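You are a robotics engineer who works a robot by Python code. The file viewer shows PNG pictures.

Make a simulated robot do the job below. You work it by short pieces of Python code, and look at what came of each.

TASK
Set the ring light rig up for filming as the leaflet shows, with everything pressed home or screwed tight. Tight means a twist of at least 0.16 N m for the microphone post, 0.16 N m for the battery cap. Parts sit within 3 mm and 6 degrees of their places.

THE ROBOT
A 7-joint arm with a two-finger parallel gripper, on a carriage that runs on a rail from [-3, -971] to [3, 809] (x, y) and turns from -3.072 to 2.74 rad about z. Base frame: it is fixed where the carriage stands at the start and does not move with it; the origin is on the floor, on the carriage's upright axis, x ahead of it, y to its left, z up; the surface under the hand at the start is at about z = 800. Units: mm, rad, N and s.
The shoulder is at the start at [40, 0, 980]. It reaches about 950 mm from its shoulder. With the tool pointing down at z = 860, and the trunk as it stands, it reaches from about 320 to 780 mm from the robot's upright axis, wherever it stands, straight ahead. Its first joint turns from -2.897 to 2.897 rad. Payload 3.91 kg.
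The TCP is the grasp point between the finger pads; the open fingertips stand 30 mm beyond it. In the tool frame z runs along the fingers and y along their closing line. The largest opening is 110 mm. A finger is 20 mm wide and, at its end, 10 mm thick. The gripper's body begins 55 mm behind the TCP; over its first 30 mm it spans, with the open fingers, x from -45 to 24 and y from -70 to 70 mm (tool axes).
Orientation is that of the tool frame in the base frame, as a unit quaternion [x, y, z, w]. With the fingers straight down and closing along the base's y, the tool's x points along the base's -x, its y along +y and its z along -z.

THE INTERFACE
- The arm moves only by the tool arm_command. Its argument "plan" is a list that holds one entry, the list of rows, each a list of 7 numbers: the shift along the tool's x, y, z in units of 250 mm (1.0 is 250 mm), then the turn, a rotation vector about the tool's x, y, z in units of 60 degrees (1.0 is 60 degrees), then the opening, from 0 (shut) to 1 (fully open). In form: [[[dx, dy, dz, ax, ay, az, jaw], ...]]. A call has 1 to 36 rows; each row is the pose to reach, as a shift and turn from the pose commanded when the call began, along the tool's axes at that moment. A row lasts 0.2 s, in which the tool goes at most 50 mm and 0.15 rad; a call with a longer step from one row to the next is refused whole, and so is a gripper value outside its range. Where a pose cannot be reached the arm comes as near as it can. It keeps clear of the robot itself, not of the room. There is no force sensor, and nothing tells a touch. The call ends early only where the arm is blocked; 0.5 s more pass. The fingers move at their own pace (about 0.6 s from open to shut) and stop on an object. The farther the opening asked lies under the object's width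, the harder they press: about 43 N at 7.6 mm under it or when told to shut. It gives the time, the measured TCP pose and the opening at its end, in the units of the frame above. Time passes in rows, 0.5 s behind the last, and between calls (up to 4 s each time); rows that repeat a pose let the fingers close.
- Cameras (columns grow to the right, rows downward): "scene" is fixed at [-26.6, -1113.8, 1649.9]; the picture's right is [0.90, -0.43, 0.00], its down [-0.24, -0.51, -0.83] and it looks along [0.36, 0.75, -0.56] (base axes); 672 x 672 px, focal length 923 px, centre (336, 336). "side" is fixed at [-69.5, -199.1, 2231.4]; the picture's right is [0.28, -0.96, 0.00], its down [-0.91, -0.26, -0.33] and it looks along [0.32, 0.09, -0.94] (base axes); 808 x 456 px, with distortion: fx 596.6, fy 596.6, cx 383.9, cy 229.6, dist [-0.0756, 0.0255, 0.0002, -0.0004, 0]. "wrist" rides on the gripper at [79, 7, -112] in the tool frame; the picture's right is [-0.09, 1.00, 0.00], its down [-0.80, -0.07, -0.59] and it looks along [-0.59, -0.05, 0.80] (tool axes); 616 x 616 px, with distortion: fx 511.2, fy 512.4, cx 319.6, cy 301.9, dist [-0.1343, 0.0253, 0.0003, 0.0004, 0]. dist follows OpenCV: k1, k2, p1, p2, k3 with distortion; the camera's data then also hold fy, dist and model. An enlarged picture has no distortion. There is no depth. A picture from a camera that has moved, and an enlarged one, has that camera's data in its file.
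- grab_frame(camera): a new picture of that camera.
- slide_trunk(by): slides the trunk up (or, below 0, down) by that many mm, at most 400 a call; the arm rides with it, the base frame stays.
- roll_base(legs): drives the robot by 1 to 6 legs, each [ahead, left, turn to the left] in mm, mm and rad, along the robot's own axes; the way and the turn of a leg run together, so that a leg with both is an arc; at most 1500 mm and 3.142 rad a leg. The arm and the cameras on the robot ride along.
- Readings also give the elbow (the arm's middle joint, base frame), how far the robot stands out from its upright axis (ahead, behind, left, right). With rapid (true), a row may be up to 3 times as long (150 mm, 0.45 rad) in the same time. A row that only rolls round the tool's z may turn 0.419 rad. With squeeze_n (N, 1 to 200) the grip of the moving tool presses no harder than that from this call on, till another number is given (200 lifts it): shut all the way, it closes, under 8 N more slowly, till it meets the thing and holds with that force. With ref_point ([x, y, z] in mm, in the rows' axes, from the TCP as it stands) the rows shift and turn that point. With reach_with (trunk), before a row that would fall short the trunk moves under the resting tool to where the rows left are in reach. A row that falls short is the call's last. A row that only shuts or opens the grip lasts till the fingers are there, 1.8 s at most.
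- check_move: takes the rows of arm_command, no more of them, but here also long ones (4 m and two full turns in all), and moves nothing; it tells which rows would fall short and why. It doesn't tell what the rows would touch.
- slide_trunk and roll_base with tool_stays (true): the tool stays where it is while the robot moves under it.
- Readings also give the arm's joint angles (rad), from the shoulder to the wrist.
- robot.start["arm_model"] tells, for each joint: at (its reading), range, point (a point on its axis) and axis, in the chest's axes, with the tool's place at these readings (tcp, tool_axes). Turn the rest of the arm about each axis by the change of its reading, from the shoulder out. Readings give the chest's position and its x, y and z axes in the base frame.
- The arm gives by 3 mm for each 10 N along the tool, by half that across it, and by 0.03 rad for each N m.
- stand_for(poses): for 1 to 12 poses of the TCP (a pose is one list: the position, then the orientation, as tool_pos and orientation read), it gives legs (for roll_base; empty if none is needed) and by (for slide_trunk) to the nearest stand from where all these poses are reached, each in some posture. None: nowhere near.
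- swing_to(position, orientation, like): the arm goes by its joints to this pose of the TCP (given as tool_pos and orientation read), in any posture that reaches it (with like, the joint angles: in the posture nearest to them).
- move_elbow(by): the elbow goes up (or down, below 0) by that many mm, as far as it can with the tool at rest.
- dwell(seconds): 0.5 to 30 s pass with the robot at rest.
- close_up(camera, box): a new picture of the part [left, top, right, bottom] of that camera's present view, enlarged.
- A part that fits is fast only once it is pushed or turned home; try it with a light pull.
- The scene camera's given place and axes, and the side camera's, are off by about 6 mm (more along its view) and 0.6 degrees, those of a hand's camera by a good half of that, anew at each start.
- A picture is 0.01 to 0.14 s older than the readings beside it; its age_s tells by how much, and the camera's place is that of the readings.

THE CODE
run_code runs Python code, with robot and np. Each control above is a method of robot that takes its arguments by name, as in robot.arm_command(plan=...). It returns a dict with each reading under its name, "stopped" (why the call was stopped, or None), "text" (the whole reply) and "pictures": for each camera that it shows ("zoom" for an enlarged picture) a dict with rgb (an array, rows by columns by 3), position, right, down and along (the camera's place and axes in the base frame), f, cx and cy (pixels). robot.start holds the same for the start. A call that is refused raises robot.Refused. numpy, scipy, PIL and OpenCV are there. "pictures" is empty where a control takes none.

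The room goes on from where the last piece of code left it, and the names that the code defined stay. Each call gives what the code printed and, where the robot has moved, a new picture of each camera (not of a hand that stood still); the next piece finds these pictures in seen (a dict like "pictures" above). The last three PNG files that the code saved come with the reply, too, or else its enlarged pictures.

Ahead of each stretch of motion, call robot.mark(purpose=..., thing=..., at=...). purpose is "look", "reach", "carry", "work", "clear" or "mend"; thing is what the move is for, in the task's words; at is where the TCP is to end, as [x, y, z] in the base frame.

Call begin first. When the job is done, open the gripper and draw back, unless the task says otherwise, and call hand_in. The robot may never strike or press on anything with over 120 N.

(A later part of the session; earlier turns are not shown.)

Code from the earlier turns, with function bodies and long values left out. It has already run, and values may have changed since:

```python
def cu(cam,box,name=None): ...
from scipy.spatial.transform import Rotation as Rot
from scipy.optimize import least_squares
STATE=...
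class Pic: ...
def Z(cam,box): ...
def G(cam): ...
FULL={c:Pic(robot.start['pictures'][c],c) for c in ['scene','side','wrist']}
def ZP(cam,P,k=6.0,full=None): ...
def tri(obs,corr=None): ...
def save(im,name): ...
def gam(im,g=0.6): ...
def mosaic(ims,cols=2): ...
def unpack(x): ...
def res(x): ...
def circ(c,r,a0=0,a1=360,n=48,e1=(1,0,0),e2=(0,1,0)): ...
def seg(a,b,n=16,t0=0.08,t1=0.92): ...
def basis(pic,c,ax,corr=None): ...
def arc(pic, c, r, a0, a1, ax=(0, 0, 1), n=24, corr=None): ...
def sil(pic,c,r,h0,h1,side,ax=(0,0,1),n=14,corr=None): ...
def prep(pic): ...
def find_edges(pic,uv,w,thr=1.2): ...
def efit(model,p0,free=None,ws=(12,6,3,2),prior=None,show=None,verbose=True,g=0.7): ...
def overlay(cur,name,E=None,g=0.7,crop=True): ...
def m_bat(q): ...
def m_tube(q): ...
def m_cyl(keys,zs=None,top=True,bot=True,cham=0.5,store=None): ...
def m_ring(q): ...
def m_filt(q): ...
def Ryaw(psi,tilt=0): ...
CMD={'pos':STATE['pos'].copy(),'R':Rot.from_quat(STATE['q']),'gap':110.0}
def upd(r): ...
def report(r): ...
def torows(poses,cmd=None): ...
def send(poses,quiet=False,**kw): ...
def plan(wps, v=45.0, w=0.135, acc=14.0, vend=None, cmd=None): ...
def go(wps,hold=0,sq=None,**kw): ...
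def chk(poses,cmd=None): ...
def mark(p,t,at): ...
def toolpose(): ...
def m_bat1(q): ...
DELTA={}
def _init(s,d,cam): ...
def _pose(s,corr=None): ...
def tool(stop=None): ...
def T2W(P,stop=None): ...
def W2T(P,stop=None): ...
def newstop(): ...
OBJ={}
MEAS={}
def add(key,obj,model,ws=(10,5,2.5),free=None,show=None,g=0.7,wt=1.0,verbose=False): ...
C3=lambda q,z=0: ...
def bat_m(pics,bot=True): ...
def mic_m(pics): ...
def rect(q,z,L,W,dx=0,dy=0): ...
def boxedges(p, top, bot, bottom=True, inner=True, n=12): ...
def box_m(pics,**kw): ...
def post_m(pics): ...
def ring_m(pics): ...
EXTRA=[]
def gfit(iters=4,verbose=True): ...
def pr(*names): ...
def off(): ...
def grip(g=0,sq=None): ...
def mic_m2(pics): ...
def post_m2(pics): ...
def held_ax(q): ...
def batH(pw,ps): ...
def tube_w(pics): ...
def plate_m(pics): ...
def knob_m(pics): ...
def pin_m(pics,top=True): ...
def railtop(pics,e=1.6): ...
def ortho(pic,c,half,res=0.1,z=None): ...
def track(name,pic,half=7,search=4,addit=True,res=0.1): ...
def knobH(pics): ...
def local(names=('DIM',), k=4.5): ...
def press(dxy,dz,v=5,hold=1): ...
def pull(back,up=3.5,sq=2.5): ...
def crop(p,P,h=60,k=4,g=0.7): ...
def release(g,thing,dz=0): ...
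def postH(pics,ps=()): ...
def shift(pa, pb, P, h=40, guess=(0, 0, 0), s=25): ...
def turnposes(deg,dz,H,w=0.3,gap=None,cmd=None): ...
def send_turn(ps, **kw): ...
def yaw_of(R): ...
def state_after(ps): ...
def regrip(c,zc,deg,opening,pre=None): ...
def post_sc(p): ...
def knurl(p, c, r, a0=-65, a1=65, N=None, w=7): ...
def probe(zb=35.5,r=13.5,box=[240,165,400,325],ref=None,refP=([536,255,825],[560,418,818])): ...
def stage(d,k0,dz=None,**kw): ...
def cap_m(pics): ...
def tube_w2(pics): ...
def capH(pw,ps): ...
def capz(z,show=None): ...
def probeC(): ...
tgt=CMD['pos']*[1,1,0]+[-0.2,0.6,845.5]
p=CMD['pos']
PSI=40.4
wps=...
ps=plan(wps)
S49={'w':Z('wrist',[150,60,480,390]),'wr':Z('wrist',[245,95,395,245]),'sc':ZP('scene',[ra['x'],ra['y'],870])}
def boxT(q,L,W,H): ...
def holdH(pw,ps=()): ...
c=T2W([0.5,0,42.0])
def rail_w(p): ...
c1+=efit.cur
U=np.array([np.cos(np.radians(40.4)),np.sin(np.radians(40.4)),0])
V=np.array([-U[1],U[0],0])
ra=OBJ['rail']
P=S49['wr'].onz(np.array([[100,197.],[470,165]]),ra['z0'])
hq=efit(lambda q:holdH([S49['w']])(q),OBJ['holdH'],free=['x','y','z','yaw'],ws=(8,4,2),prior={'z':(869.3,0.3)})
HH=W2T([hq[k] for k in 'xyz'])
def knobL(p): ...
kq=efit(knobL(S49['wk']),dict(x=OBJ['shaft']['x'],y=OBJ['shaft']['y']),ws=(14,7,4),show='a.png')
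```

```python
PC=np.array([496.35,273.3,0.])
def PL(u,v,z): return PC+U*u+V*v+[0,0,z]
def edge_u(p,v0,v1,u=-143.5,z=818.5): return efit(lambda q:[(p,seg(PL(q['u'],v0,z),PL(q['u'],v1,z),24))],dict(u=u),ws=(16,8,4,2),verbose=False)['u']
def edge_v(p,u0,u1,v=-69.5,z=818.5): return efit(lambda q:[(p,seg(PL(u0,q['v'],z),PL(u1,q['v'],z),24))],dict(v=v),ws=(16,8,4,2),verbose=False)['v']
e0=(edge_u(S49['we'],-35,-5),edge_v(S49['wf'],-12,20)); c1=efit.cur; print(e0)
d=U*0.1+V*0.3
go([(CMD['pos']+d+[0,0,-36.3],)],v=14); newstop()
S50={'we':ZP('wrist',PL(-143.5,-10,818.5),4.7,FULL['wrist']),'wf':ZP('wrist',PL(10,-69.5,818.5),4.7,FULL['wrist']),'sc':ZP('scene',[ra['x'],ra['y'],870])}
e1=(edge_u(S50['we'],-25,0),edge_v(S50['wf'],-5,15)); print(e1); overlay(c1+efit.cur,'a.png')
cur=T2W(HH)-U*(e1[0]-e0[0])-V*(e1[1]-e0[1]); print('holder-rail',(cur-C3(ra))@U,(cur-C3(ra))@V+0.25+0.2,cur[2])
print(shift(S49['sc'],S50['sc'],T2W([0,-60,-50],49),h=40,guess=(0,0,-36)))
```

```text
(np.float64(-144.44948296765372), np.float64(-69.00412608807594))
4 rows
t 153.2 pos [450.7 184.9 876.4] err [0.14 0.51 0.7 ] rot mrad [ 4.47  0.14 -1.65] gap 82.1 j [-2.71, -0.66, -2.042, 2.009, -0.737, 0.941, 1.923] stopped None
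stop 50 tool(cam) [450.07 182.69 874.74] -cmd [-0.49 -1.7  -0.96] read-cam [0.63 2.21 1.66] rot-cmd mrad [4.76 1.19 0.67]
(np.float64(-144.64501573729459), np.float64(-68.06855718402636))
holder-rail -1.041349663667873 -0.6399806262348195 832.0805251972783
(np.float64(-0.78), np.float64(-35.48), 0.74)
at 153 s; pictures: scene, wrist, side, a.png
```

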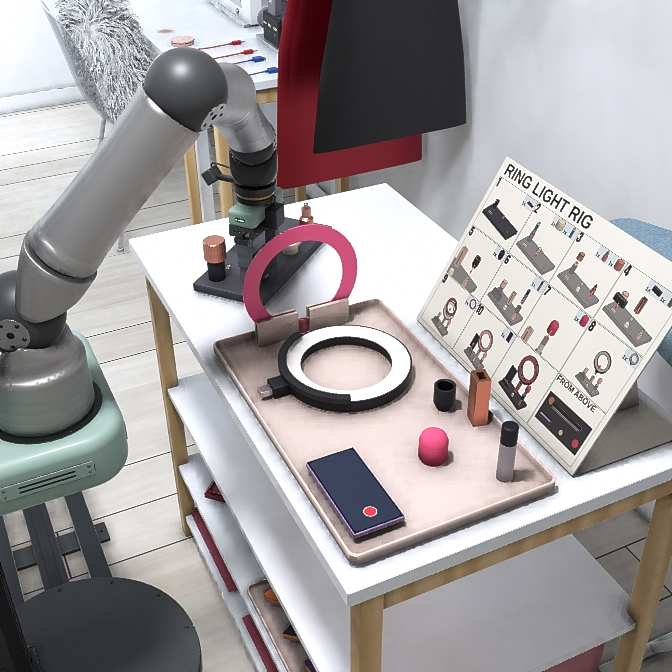

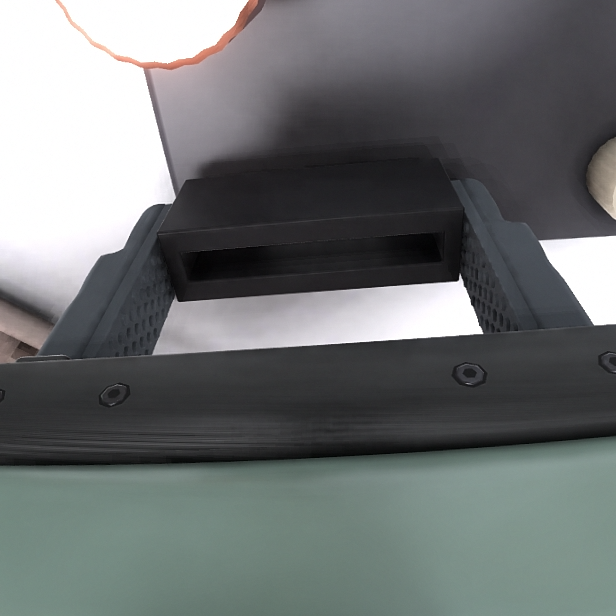

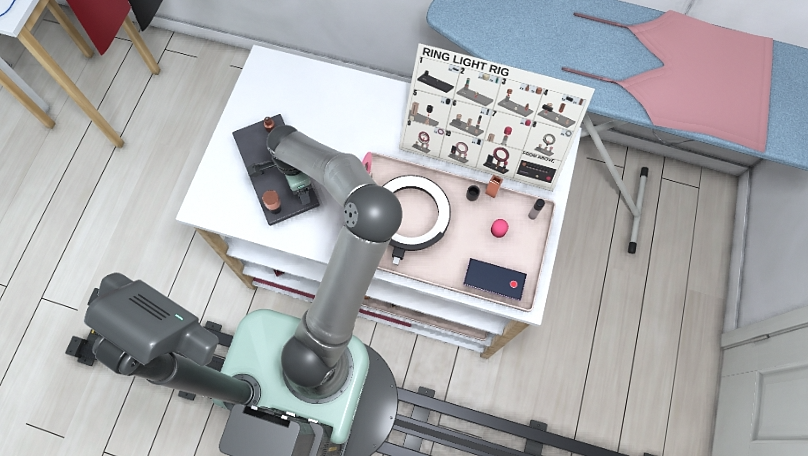

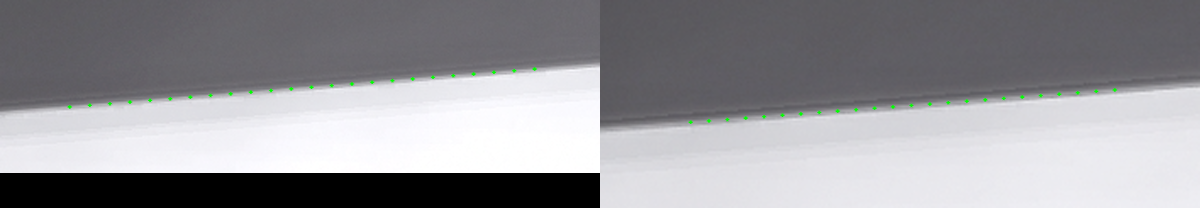

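```python
mark('work','phone holder',CMD['pos']+[0,0,-13])
d=U*1.0+V*0.3; press(d[:2],12.9+7.5,v=4); newstop(); print(T2W(HH))
S51={'sc':ZP('scene',[ra['x'],ra['y'],870]),'w':Z('wrist',[150,60,480,390])}
print(shift(S50['sc'],S51['sc'],T2W([0,-60,-50],50),h=40,guess=(0,0,-12))); save(mosaic([gam(S51['w'].rgb,0.5),gam(S51['sc'].rgb,0.6)]),'a.png')
```

```text
t 155.1 pos [451.6 184.8 863.1] err [ 0.47 -0.47  7.8 ] rot mrad [-0.84 -1.82 -1.65] gap 82.1 j [-2.705, -0.723, -2.018, 2.014, -0.822, 0.953, 1.991] stopped None
stop 51 tool(cam) [450.33 184.69 861.76] -cmd [-0.8  -0.58  6.46] read-cam [1.27 0.11 1.34] rot-cmd mrad [ 1.24 -3.06  0.49]
[450.29 185.03 819.1 ]
(np.float64(0.12), np.float64(-13.77), 0.69)
at 155 s; pictures: scene, wrist, side, a.png
```

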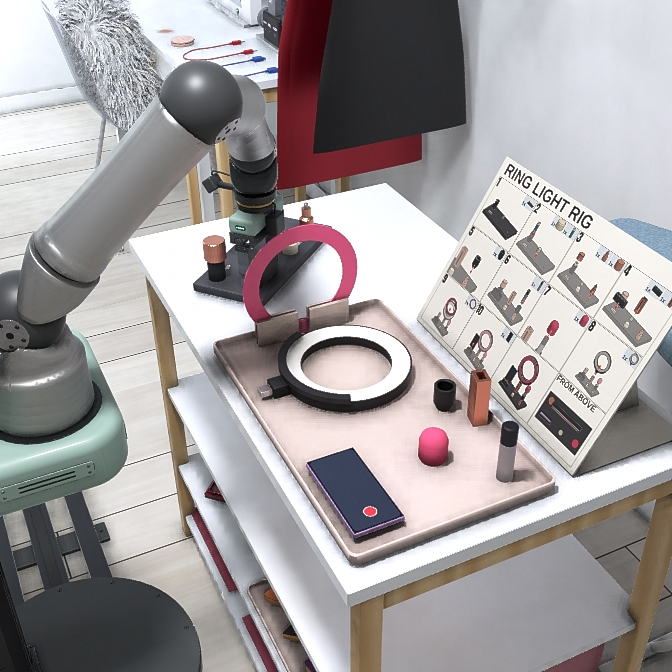

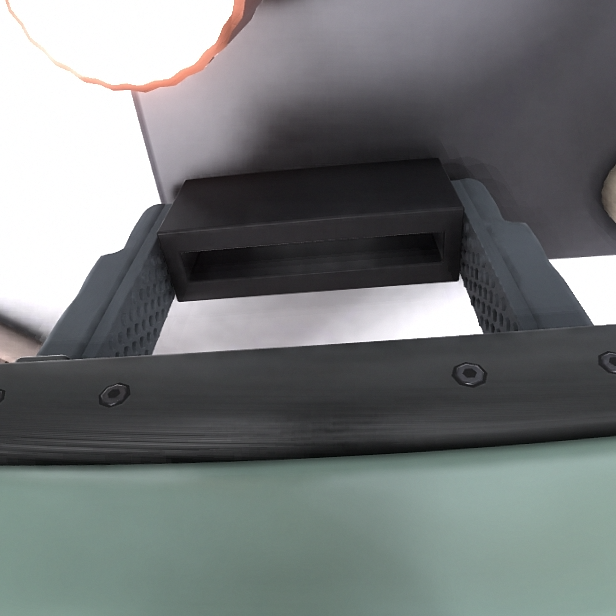

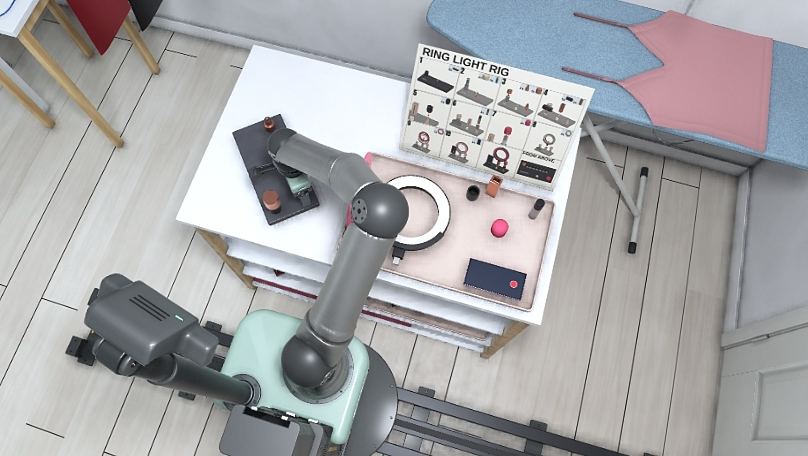

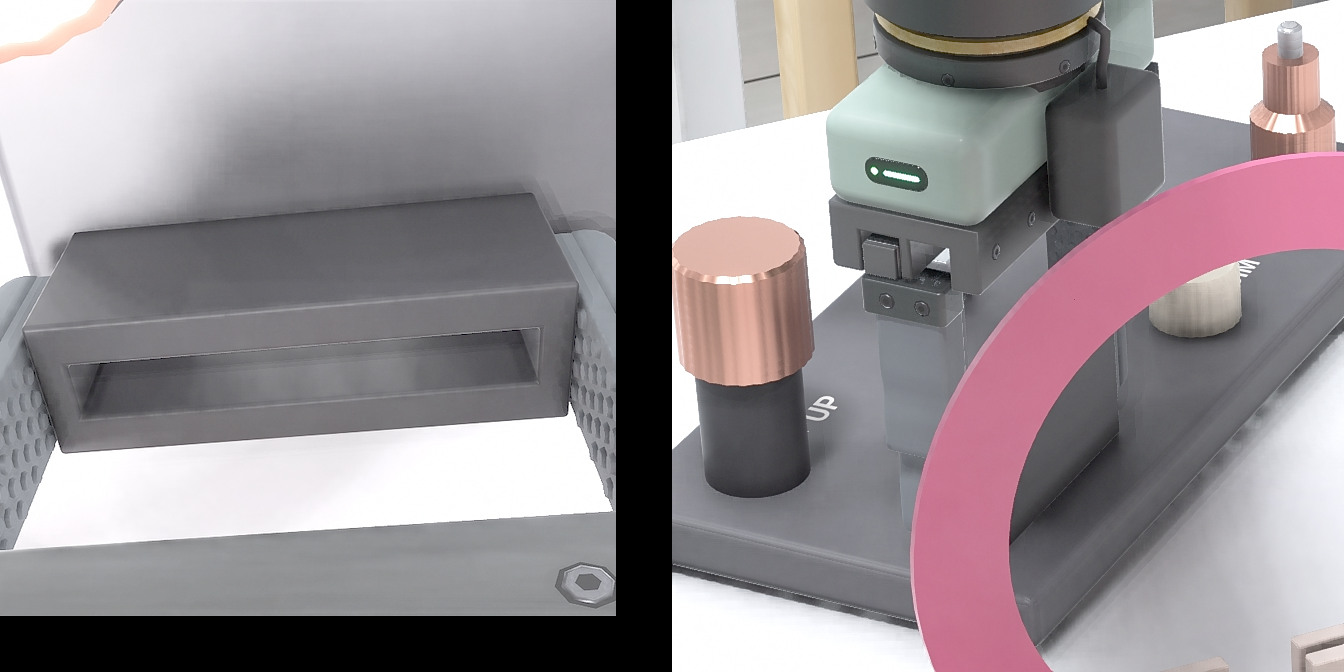

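```python
pull(7.0,up=2.6); newstop(); print(T2W(HH))
S52={'sc':ZP('scene',[ra['x'],ra['y'],870])}
print(shift(S51['sc'],S52['sc'],T2W([0,-60,-50],51),h=40), shift(S51['sc'],S52['sc'],[386,229,875],h=40))
P=C3(ra,820)+U*35-V*11.8; save(mosaic([crop(S51['sc'],P,g=0.5),crop(S52['sc'],P,g=0.5)]),'a.png')
```

```text
t 156.5 pos [451.8 185.8 862.8] err [ 0.67  0.53 -2.1 ] rot mrad [ 0.    0.   -0.81] gap 83.1 j [-2.7, -0.719, -2.014, 2.016, -0.819, 0.953, 1.988] stopped None
stop 52 tool(cam) [451.09 183.67 863.21] -cmd [-0.04 -1.6  -1.69] read-cam [ 0.71  2.13 -0.41] rot-cmd mrad [ 0.09 -2.59  0.59]
[451.02 183.95 820.55]
(np.float64(0.01), np.float64(0.28), 0.94) (np.float64(-0.0), np.float64(0.0), 1.0)
at 157 s; pictures: scene, wrist, side, a.png
```

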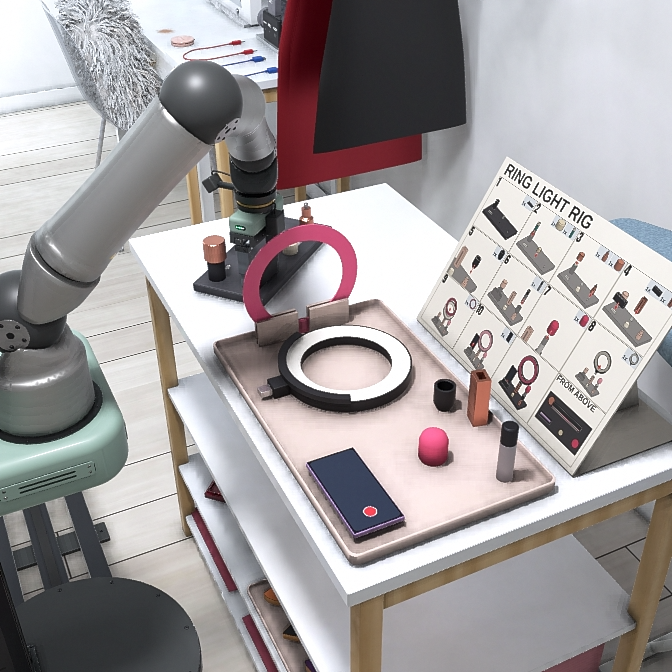

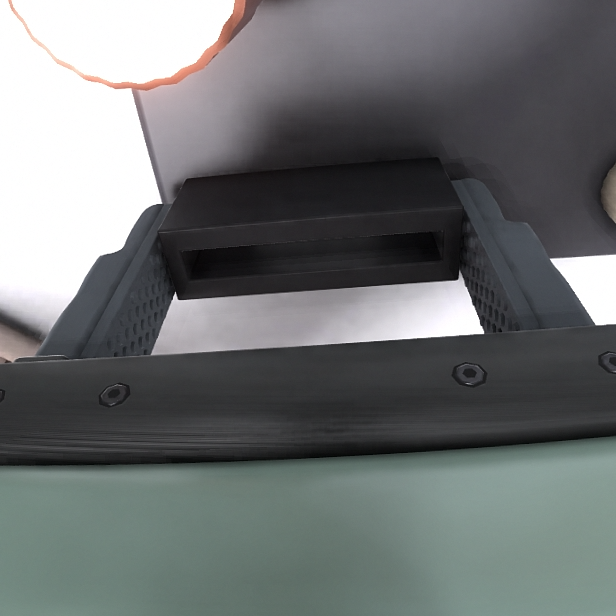

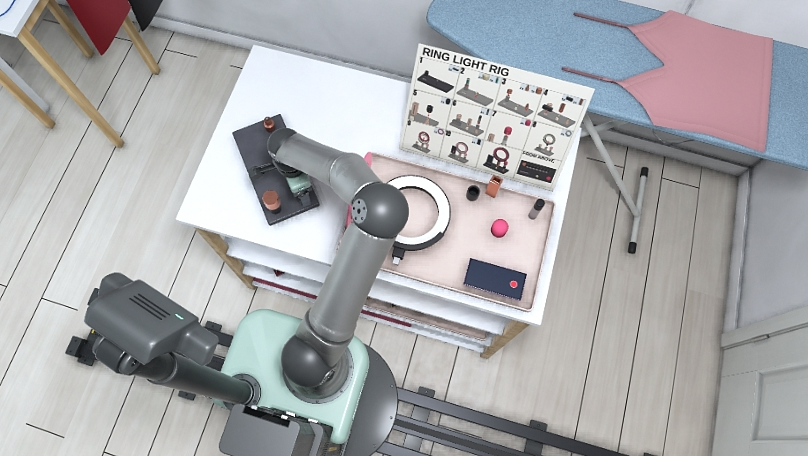

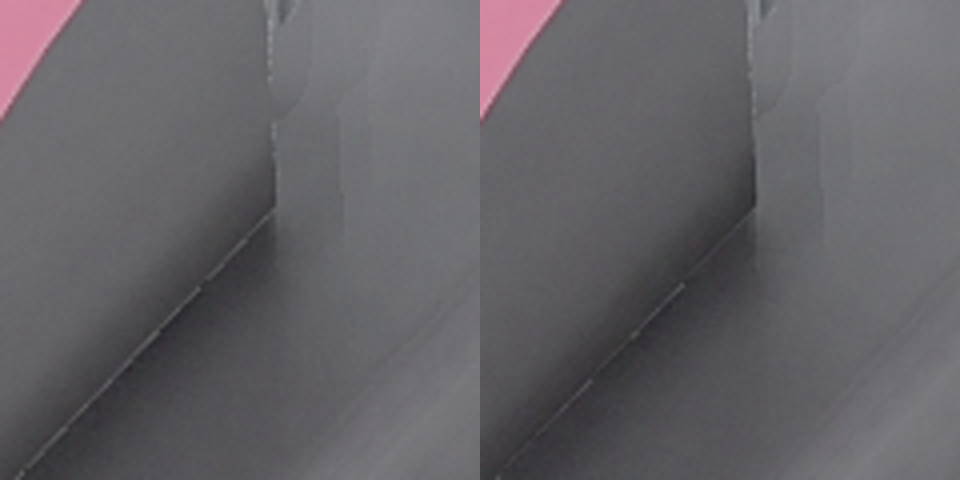

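```python
release(98,'phone holder',-2)
p=CMD['pos'].copy(); co=OBJ['col']; pr('col')
go([((p[0],p[1],905),None,None,10),((p[0]+10,p[1]-10,1150),Ryaw(-42),46)])
mark('reach','ring light column',(co['x'],co['y'],883))
Rt=Ryaw(co['yaw']-90); tp=[570,-265,1150.]
try:
    r=robot.swing_to(position=tp,orientation=list(map(float,Rt.as_quat())),like=[0.45,0.4,0.0,1.2,0.0,1.5,-0.2]); upd(r); CMD.update(pos=np.array(tp),R=Rt); report(r); print(r['text'])
except robot.Refused as e: print('refused',e)
```

```text
col x=590.67 y=-288.12 yaw=76.27 L=27.79 W=20.48 zt=883.10 z0=803.40
10 rows
t 159.8 pos [ 462.6  175.5 1150.8] err [1.47 0.23 0.8 ] rot mrad [4.45 0.43 0.99] gap 46.1 j [-2.494, -0.494, -1.634, 1.504, -0.49, 1.595, 1.569] stopped None
t 166.3 pos [ 569.3 -264.6 1149.4] err [-0.7  0.4 -0.6] rot mrad [-2.7  -5.72 -4.88] gap 46.1 j [0.457, 0.574, -0.014, 0.888, 0.009, 1.676, -0.223] stopped None
t: 166.3
tool_pos: [569.3, -264.6, 1149.4]
orientation: [0.122, 0.993, -0.001, 0.003]
finger_gap: 46.1
joint angles: [0.457, 0.574, -0.014, 0.888, 0.009, 1.676, -0.223]
elbow: [253.8, -107.0, 1279.3]
trunk travel left (down, up): [-425.0, 165.0]
robot x, y, heading: [-2.1, -0.8, -0.001]
stands out: [622.0, 209.0, 1019.0, 1182.0]
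chest position: [0.3, -0.8, 981.0]
chest axes: [[1.0, 0.0, 0.0], [0.0, 1.0, 0.0], [0.0, 0.0, 1.0]]
at 166 s; pictures: scene, wrist, side
```

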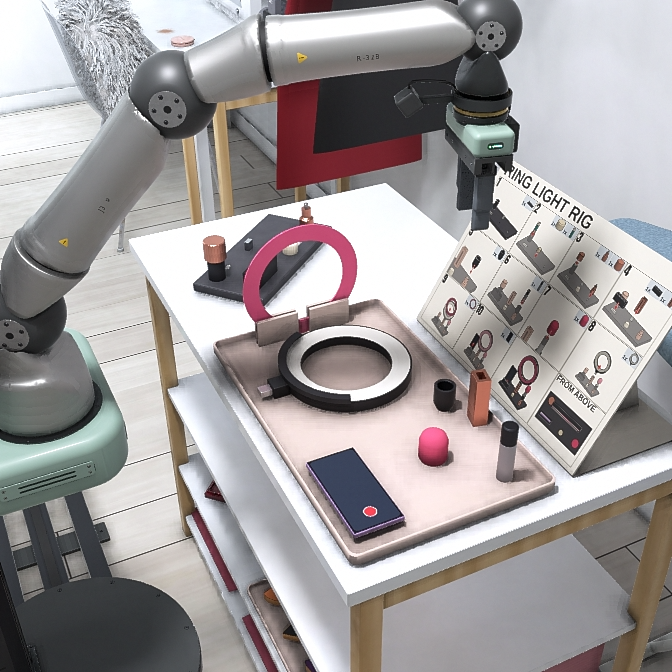

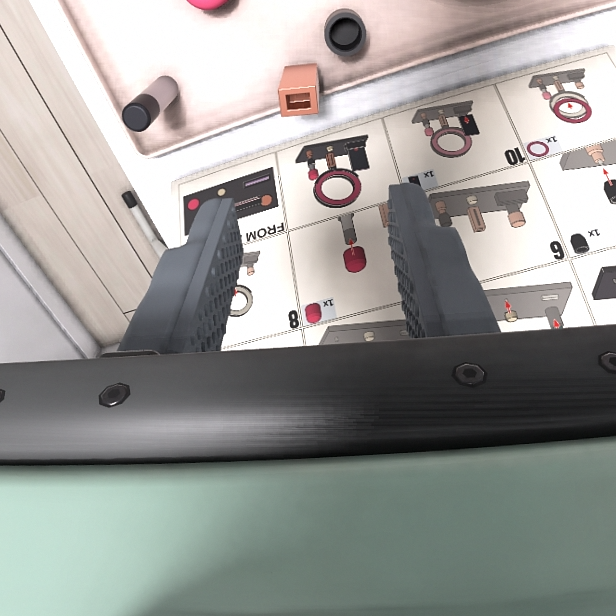

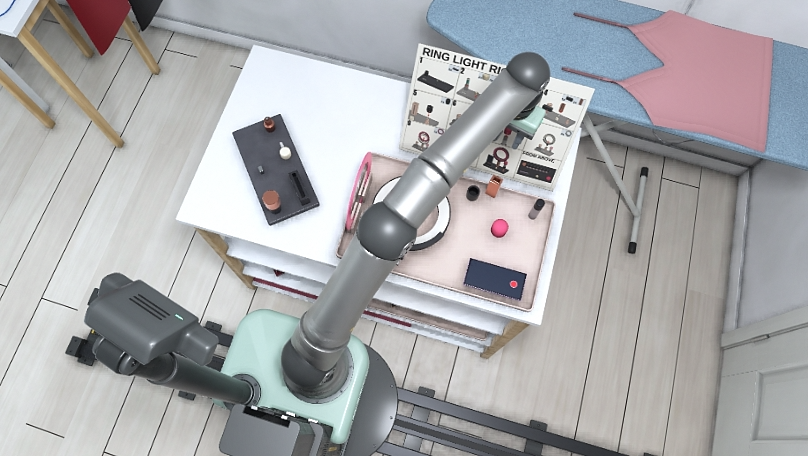

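```python
newstop(); a=Z('wrist',[285,115,390,220]); b=Z('wrist',[395,85,500,190]); c=Z('wrist',[510,50,616,156]); S53={'w':Z('wrist',[260,0,390,130])}
save(mosaic([a.rgb[::-1,::-1],b.rgb[::-1,::-1]]),'a.png'); save(mosaic([c.rgb[::-1,::-1],gam(S53['w'].rgb)]),'b.png')
go([((co['x'],co['y'],1020),None,None,60),((co['x'],co['y'],930),)]); newstop()
S54={'w':Z('wrist',[240,100,390,250])}
q=efit(box_m([S54['w']],inner=False),OBJ['col'],free=['x','y','yaw'],ws=(14,7,3),show='c.png'); print(W2T(C3(q,870)),off())
```

```text
stop 53 tool(cam) [ 570.   -266.23 1151.27] -cmd [ 0.   -1.23  1.27] read-cam [-0.7   1.63 -1.87] rot-cmd mrad [-0.51 -6.01 -3.95]
9 rows
t 168.4 pos [ 592.5 -286.9  928.9] err [ 1.83  1.22 -1.1 ] rot mrad [-2.47 -3.73 -5.12] gap 46.1 j [0.468, 0.709, -0.021, 1.276, 0.014, 1.154, -0.246] stopped None
stop 54 tool(cam) [ 591.23 -288.23  928.43] -cmd [ 0.57 -0.11 -1.57] read-cam [1.27 1.33 0.47] rot-cmd mrad [-0.38 -4.22 -2.72]
x=590.80(±0.04) y=-288.50(±0.03) yaw=76.78(±0.15) | n 71 med 0.65
[ 0.6  -0.41 58.43] [ 0.57 -0.11 -1.57]
at 168 s; pictures: scene, wrist, side, a.png, b.png, c.png
```

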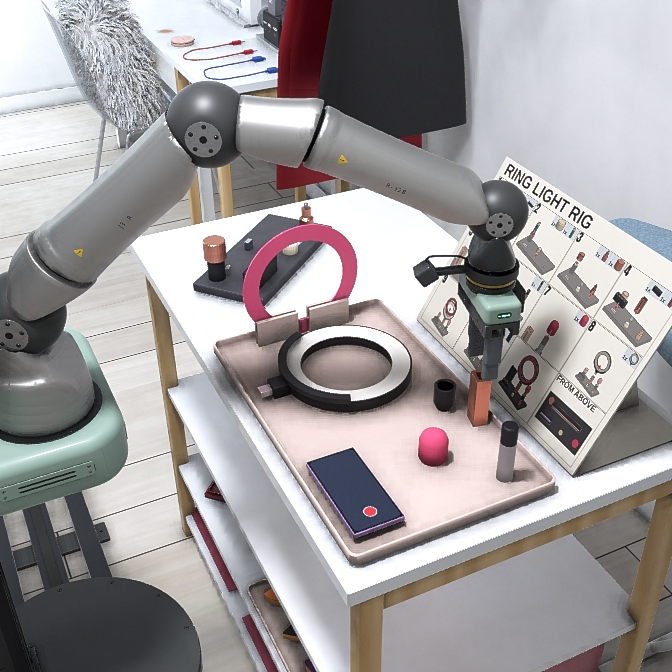

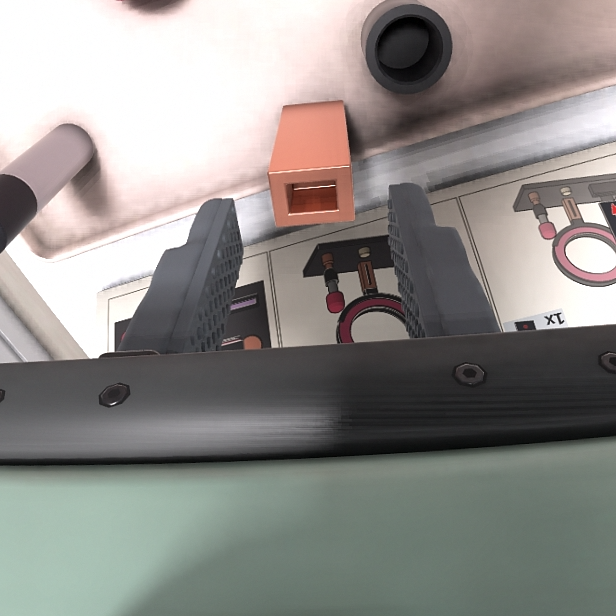

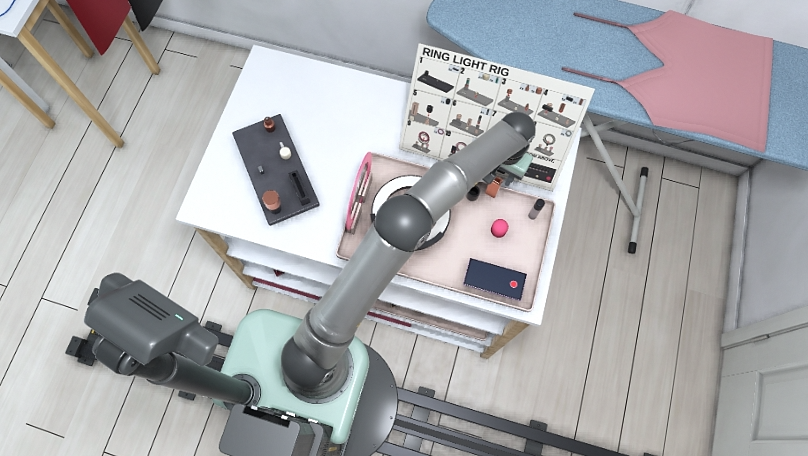

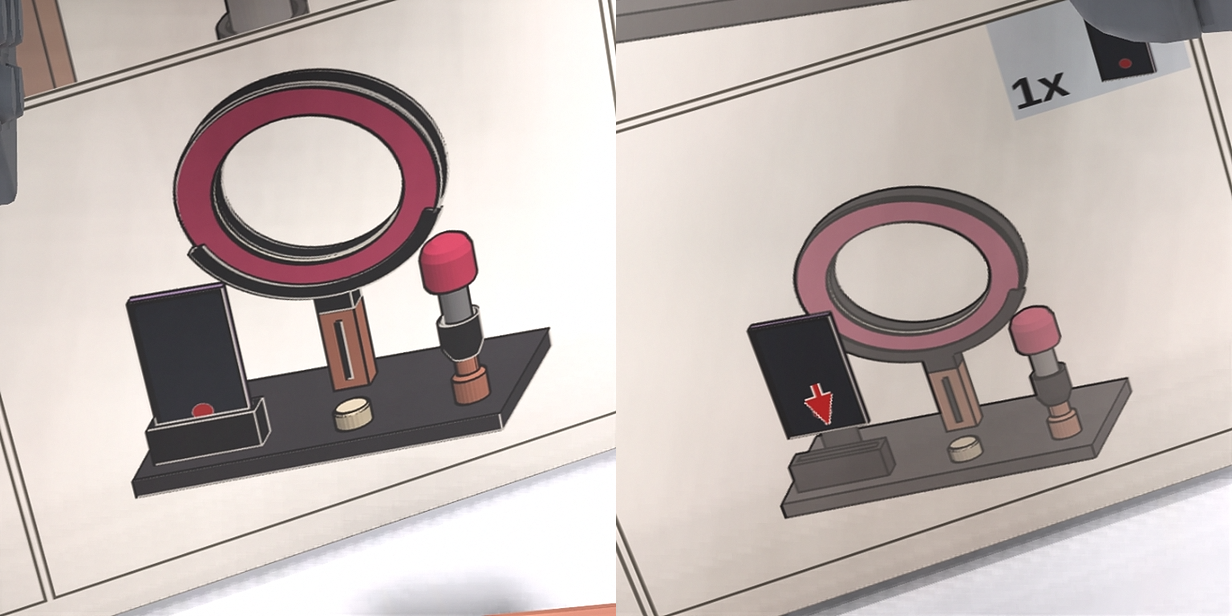

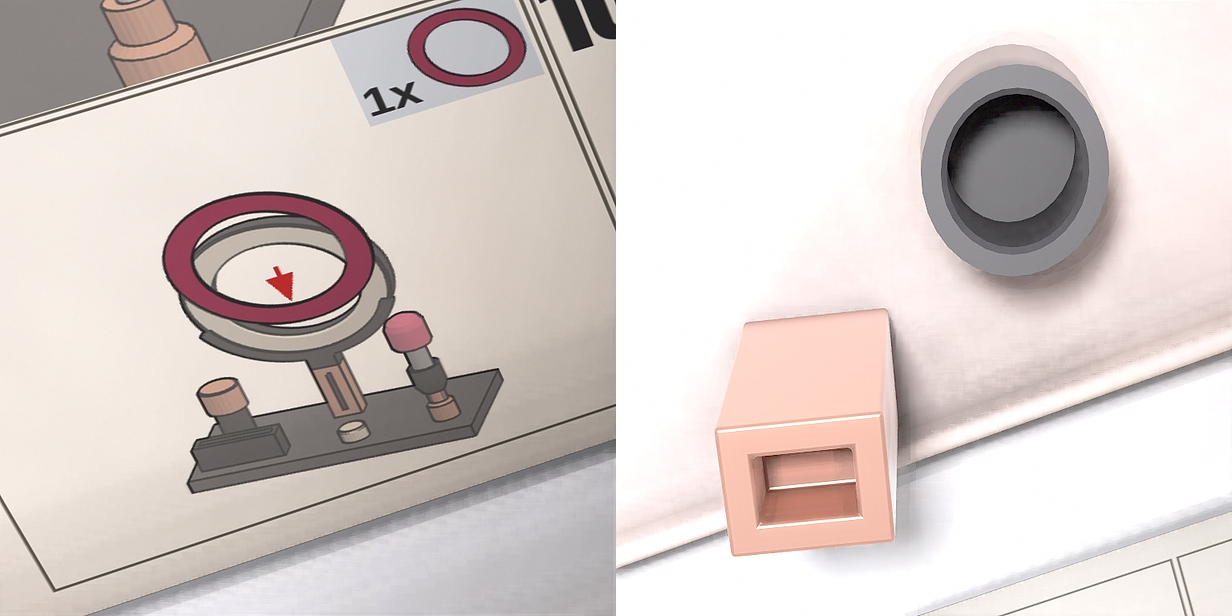

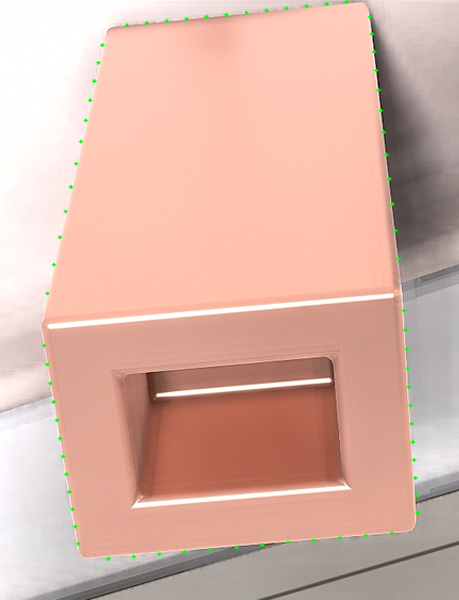

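```python
tgt=CMD['pos']*[1,1,0]+[-0.3,-0.2,884.0]
ps=plan([(tgt,None,40)],v=18); ps+=[(tgt,CMD['R'],0)]
send(ps); assert 24<STATE['gap']<30
newstop(); print(W2T(C3(OBJ['col'],OBJ['col']['z0'])))
pg=OBJ['peg']; p=CMD['pos']
wps=[((p[0],p[1],1010),None,None,60),((545,-100,1130),Ryaw(-25),None,90),((495,150,1130),Ryaw(-42),None,70),((pg['x'],pg['y'],1050),Ryaw(PSI-90),None,40),((pg['x'],pg['y'],940),)]
ps=plan(wps); chk(ps); print(len(ps),min(q[0][2] for q in ps if -20<q[0][1]<80)-80); mark('carry','ring light column',(pg['x'],pg['y'],900))
r=send(ps); newstop()
S56={'w':Z('wrist',[215,110,415,310]),'wp':Z('wrist',[265,75,368,178]),'sc':ZP('scene',[pg['x'],pg['y'],885])}; save(mosaic([gam(S56['w'].rgb),S56['sc']]),'a.png')
```

```text
t 170.2 pos [ 590.1 -287.7  884.5] err [-0.27  0.62  0.5 ] rot mrad [-2.47 -3.73 -5.12] gap 27.9 j [0.471, 0.754, -0.021, 1.328, 0.016, 1.058, -0.25] stopped None
stop 55 tool(cam) [ 590.3  -289.9   883.26] -cmd [-0.06 -1.59 -0.74] read-cam [-0.2   2.2   1.24] rot-cmd mrad [-0.28 -3.32 -3.93]
[ 0.34  1.78 79.86]
every row is in reach
23 1049.9747425290739
t 175.2 pos [472.5 297.7 940.1] err [-0.94 -1.61  0.1 ] rot mrad [-0.14  4.47  1.01] gap 27.9 j [-0.445, 0.461, 0.209, 1.677, -0.108, 1.016, 1.559] stopped None
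stop 56 tool(cam) [472.   296.48 938.88] -cmd [-1.44 -2.83 -1.12] read-cam [0.5  1.22 1.22] rot-cmd mrad [ 0.64  1.65 -2.71]
at 175 s; pictures: scene, wrist, side, a.png
```

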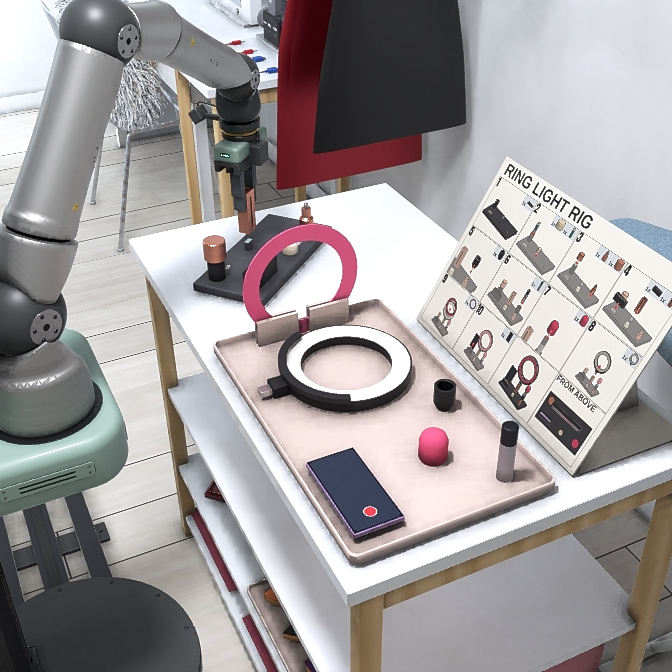

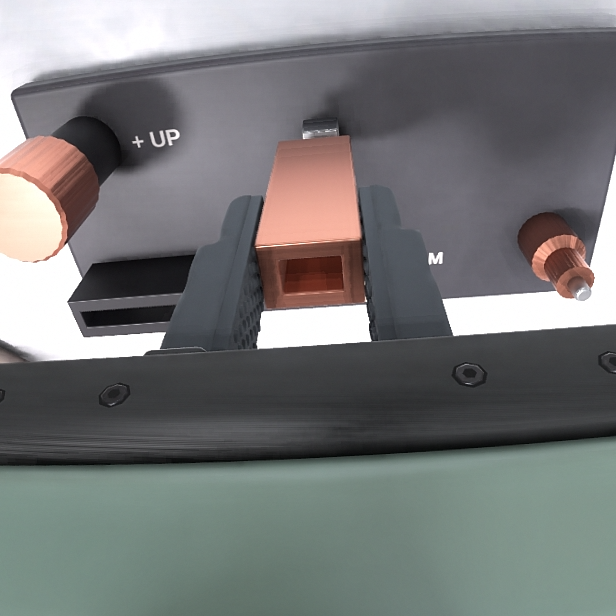

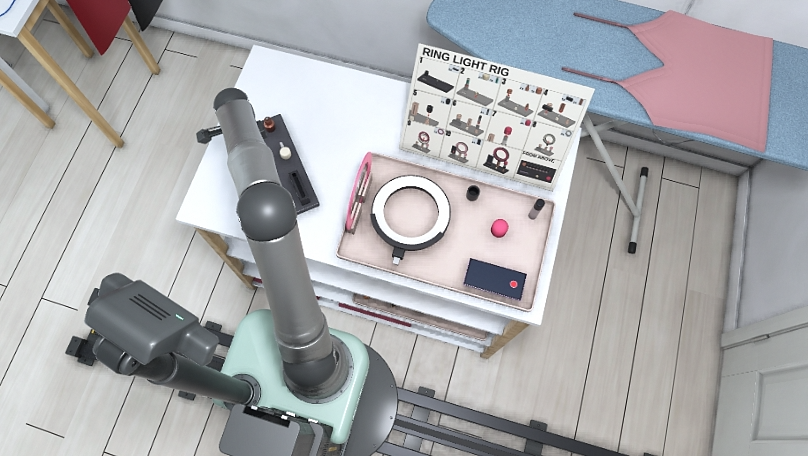

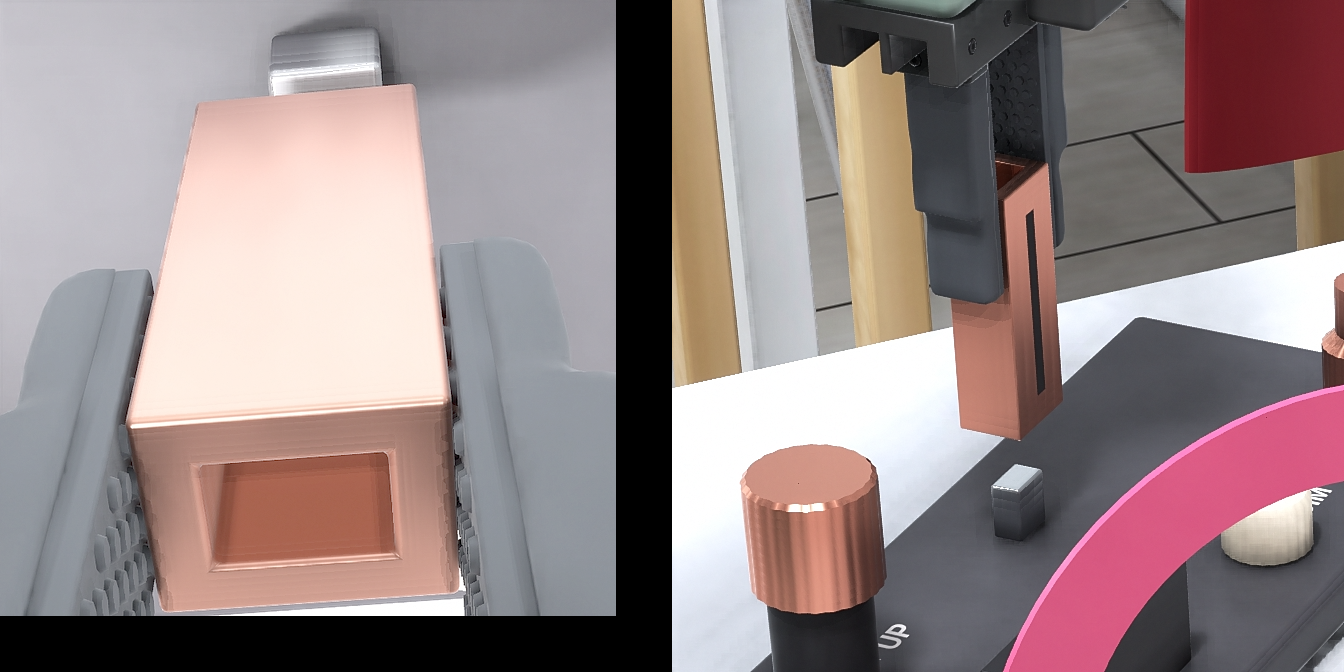

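```python
def colH(pw,ps=()):
    def m(q):
        t,b=boxT(q,27.75,20.45,79.7); o=[]
        for p in pw: o+=[(p,seg(b[0],b[1],20)),(p,seg(t[2],t[3],20)),(p,seg(b[0],t[0],20,0.03,0.6)),(p,seg(b[1],t[1],20,0.03,0.6))]
        for p in ps: o+=[(p,seg(b[1],b[2],12)),(p,seg(b[2],b[3],12)),(p,seg(b[1],t[1],14,0.03,0.45)),(p,seg(b[3],t[3],14,0.03,0.6))]
        return o
    return m
c=T2W([0.3,0,79.9]); OBJ['colH']=dict(x=c[0],y=c[1],z=c[2],yaw=40.3,tx=0,ty=0)
add('colH56','colH',colH([S56['w']]),free=['x','y','z','yaw','tx'],ws=(10,5,2),verbose=True); c1=efit.cur
add('colH56s','colH',colH([],[S56['sc']]),free=['x','z'],ws=(8,4,2),verbose=True); c1+=efit.cur
EXTRA.append(({('o','colH')},lambda:np.array([OBJ['colH']['tx']/8,OBJ['colH']['ty']/8])))
def peg_w(p):
    def m(q):
        t=rect(q,q['zt'],q['L'],q['W']); b=rect(q,q['z0'],q['L'],q['W'])
        return [(p,seg(b[0],b[1],14,0.15,0.85)),(p,seg(b[0],t[0],10,0.2,0.9)),(p,seg(b[1],t[1],10,0.2,0.9))]
    return m
add('peg56','peg',peg_w(S56['wp']),free=['x','y'],ws=(12,6,3),verbose=True); c1+=efit.cur
e=local(('UP',),6); overlay(c1,'a.png'); gfit(verbose=False); pr('colH','peg'); HL=W2T([OBJ['colH'][k] for k in 'xyz']); print(HL,DELTA[56])
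d=C3(OBJ['peg'])-C3(OBJ['colH']); print(d@U,d@V)
```

```text
x=473.37(±0.06) y=295.40(±0.14) z=856.18(±0.39) yaw=40.23(±0.24) tx=5.57(±2.75) | n 65 med 0.14
x=472.79(±0.07) z=860.53(±0.08) | n 54 med 0.19
x=473.01(±0.03) y=299.20(±0.04) | n 34 med 0.81
track UP score 0.98 seen at [414.64 253.42 819.9 ] vs [414.61 254.09 819.9 ]
colH x=472.86 y=296.82 z=860.19 yaw=40.73 tx=8.19 ty=1.50
peg x=473.43 y=299.34 yaw=40.49 L=15.78 W=9.74 zt=836.68 z0=819.45
[-0.67  0.58 79.21] [-0.13  0.39  0.45  0.05 -1.53 -0.53]
2.0690199837030367 1.555013335311148
at 175 s; pictures: a.png
```

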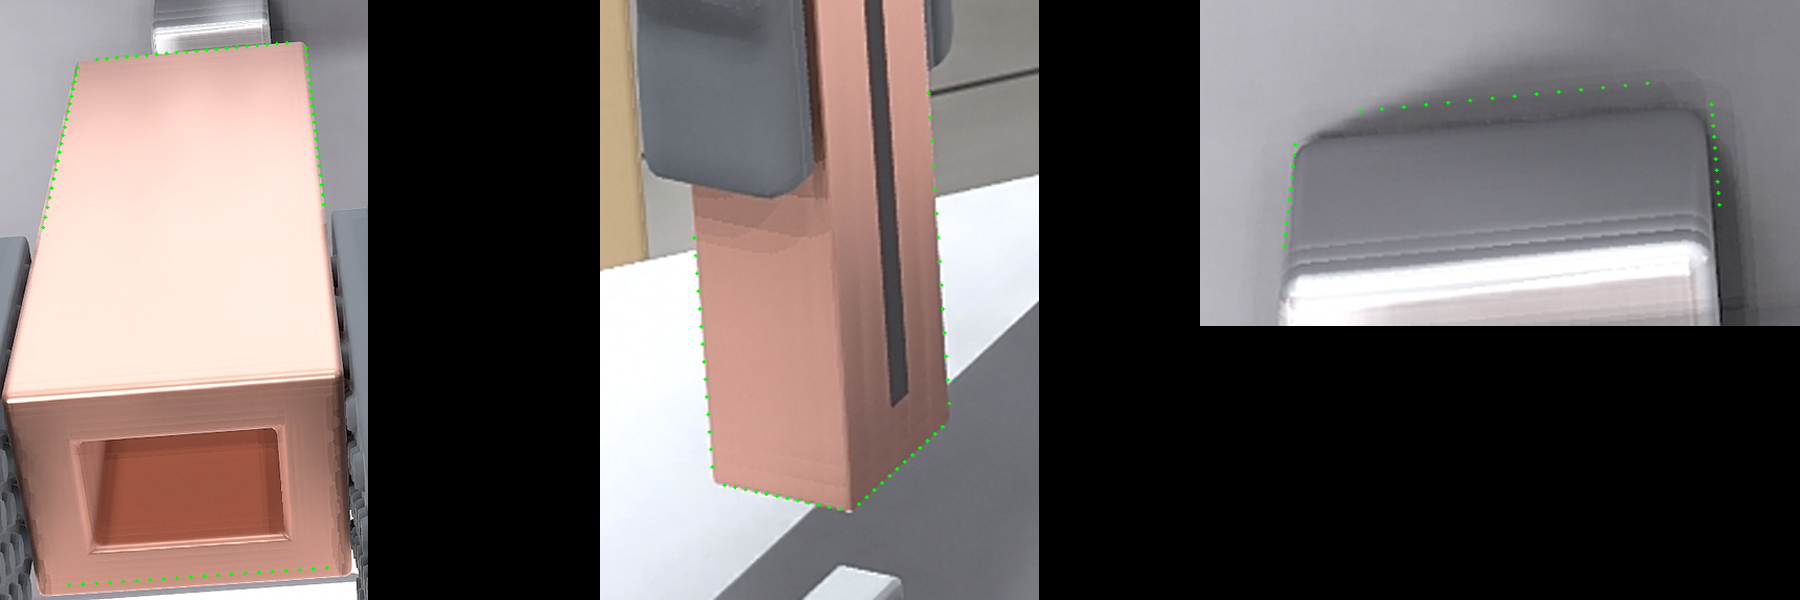

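```python
MEAS.pop('peg56'); MEAS.pop('colH56'); MEAS.pop('colH56s'); oc=dict(OBJ['colH']); EXTRA.pop(); gfit(verbose=False)
def rs(x):
    q=dict(zip(('x','y','z','yaw','tx','ty'),x)); t,b=boxT(q,27.75,20.45,79.7)
    w=S56['w'].proj(np.array([b[1],b[0],t[1],t[0],t[2],t[3]]))-[[195,102.5],[416,84],[126.5,421],[450,399],[159.5,612],[460,592]]
    s=S56['sc'].proj(np.array([b[1],b[2],b[3]]))-[[288.5,428.5],[348,440],[390,403]]
    return np.r_[w.ravel()/2,s.ravel()/1.2,x[4:]/8]
s=least_squares(rs,[oc[k] for k in('x','y','z','yaw','tx','ty')]); q=dict(zip(('x','y','z','yaw','tx','ty'),s.x)); print(q,s.fun)
HL=W2T(s.x[:3]); print(HL,DELTA[56]); pg=OBJ['peg']; pr('peg')
P=S56['w'].onz(np.array([[272,36.],[377,28]]),819.8); print((P-C3(pg))@U,(P-C3(pg))@V)
P=S56['w'].onz(np.array([[269,76.],[380,68]]),837); print((P-C3(pg))@U,(P-C3(pg))@V)
d=C3(pg)-C3(q); print(d@U,d@V); overlay(colH([S56['w']],[S56['sc']])(q)+box_m([S56['sc']])(pg),'a.png')
S56['wpost']=Z('wrist',[500,195,616,311])
```

```text
{'x': np.float64(472.6788117604329), 'y': np.float64(296.70537625527896), 'z': np.float64(859.7762599106771), 'yaw': np.float64(40.0020990523351), 'tx': np.float64(1.1377480446954664), 'ty': np.float64(-4.583152597726065)} [ 0.47  0.01 -0.16  0.03 -1.43 -0.02  1.23 -0.79  0.19  0.54  0.41  0.92 -0.83  0.89 -0.75  1.73  0.6  -1.04  0.14 -0.57]
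[-0.72  0.45 78.94] [-0.02  0.25 -0.11  0.78  0.03 -0.07]
peg x=473.47 y=299.22 yaw=40.53 L=15.78 W=9.65 zt=836.92 z0=819.69
[-8.18  7.43] [4.49 4.21]
[-8.08  7.43] [4.14 3.82]
2.233700953120195 1.3998307804432606
at 175 s; pictures: a.png
```

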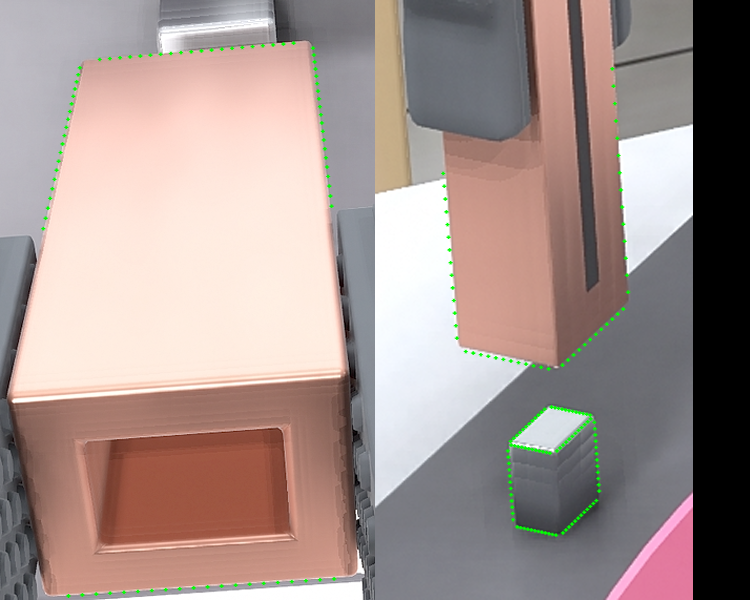

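```python
d=U*2.0+V*1.2
go([(CMD['pos']+d+[0,0,-8],Ryaw(PSI-90+0.2),None,4),(CMD['pos']+d+[0,0,-20.5],)],v=10); newstop()
S57={'sc':ZP('scene',[pg['x'],pg['y'],885])}
e=local(('UP',),6); cur=T2W(HL)-e; print('peg-col',(C3(pg)-cur)@U,(C3(pg)-cur)@V,cur[2])
qs=efit(colH([],[S57['sc']]),dict(x=cur[0],y=cur[1],z=cur[2],yaw=40.3),free=['x','z'],ws=(8,4,2)); print(cur); c1=efit.cur
qp=efit(lambda q:[c for c in box_m([S57['sc']])(q) if c[1][:,2].min()<830],pg,free=['x','z0'],ws=(4,2)); overlay(c1+efit.cur,'a.png')
```

```text
3 rows
t 176.1 pos [474.6 301.3 919. ] err [ 0.42 -0.22 -0.5 ] rot mrad [-0.15  4.47 -2.48] gap 27.9 j [-0.452, 0.496, 0.202, 1.686, -0.115, 0.972, 1.566] stopped None
stop 57 tool(cam) [475.07 301.15 918.74] -cmd [ 0.89 -0.36 -0.76] read-cam [-0.47  0.15  0.26] rot-cmd mrad [ 1.08 -0.22 -4.14]
track UP score 0.97 seen at [415.35 254.93 819.8 ] vs [414.65 253.99 819.8 ]
peg-col -1.8485865230556584 0.4824384189194711 839.8002760784593
x=475.77(±0.07) z=839.88(±0.09) | n 52 med 0.25
[475.19 300.05 839.8 ]
x=473.55(±0.09) z0=819.76(±0.09) | n 47 med 0.27
at 176 s; pictures: scene, wrist, side, a.png
```

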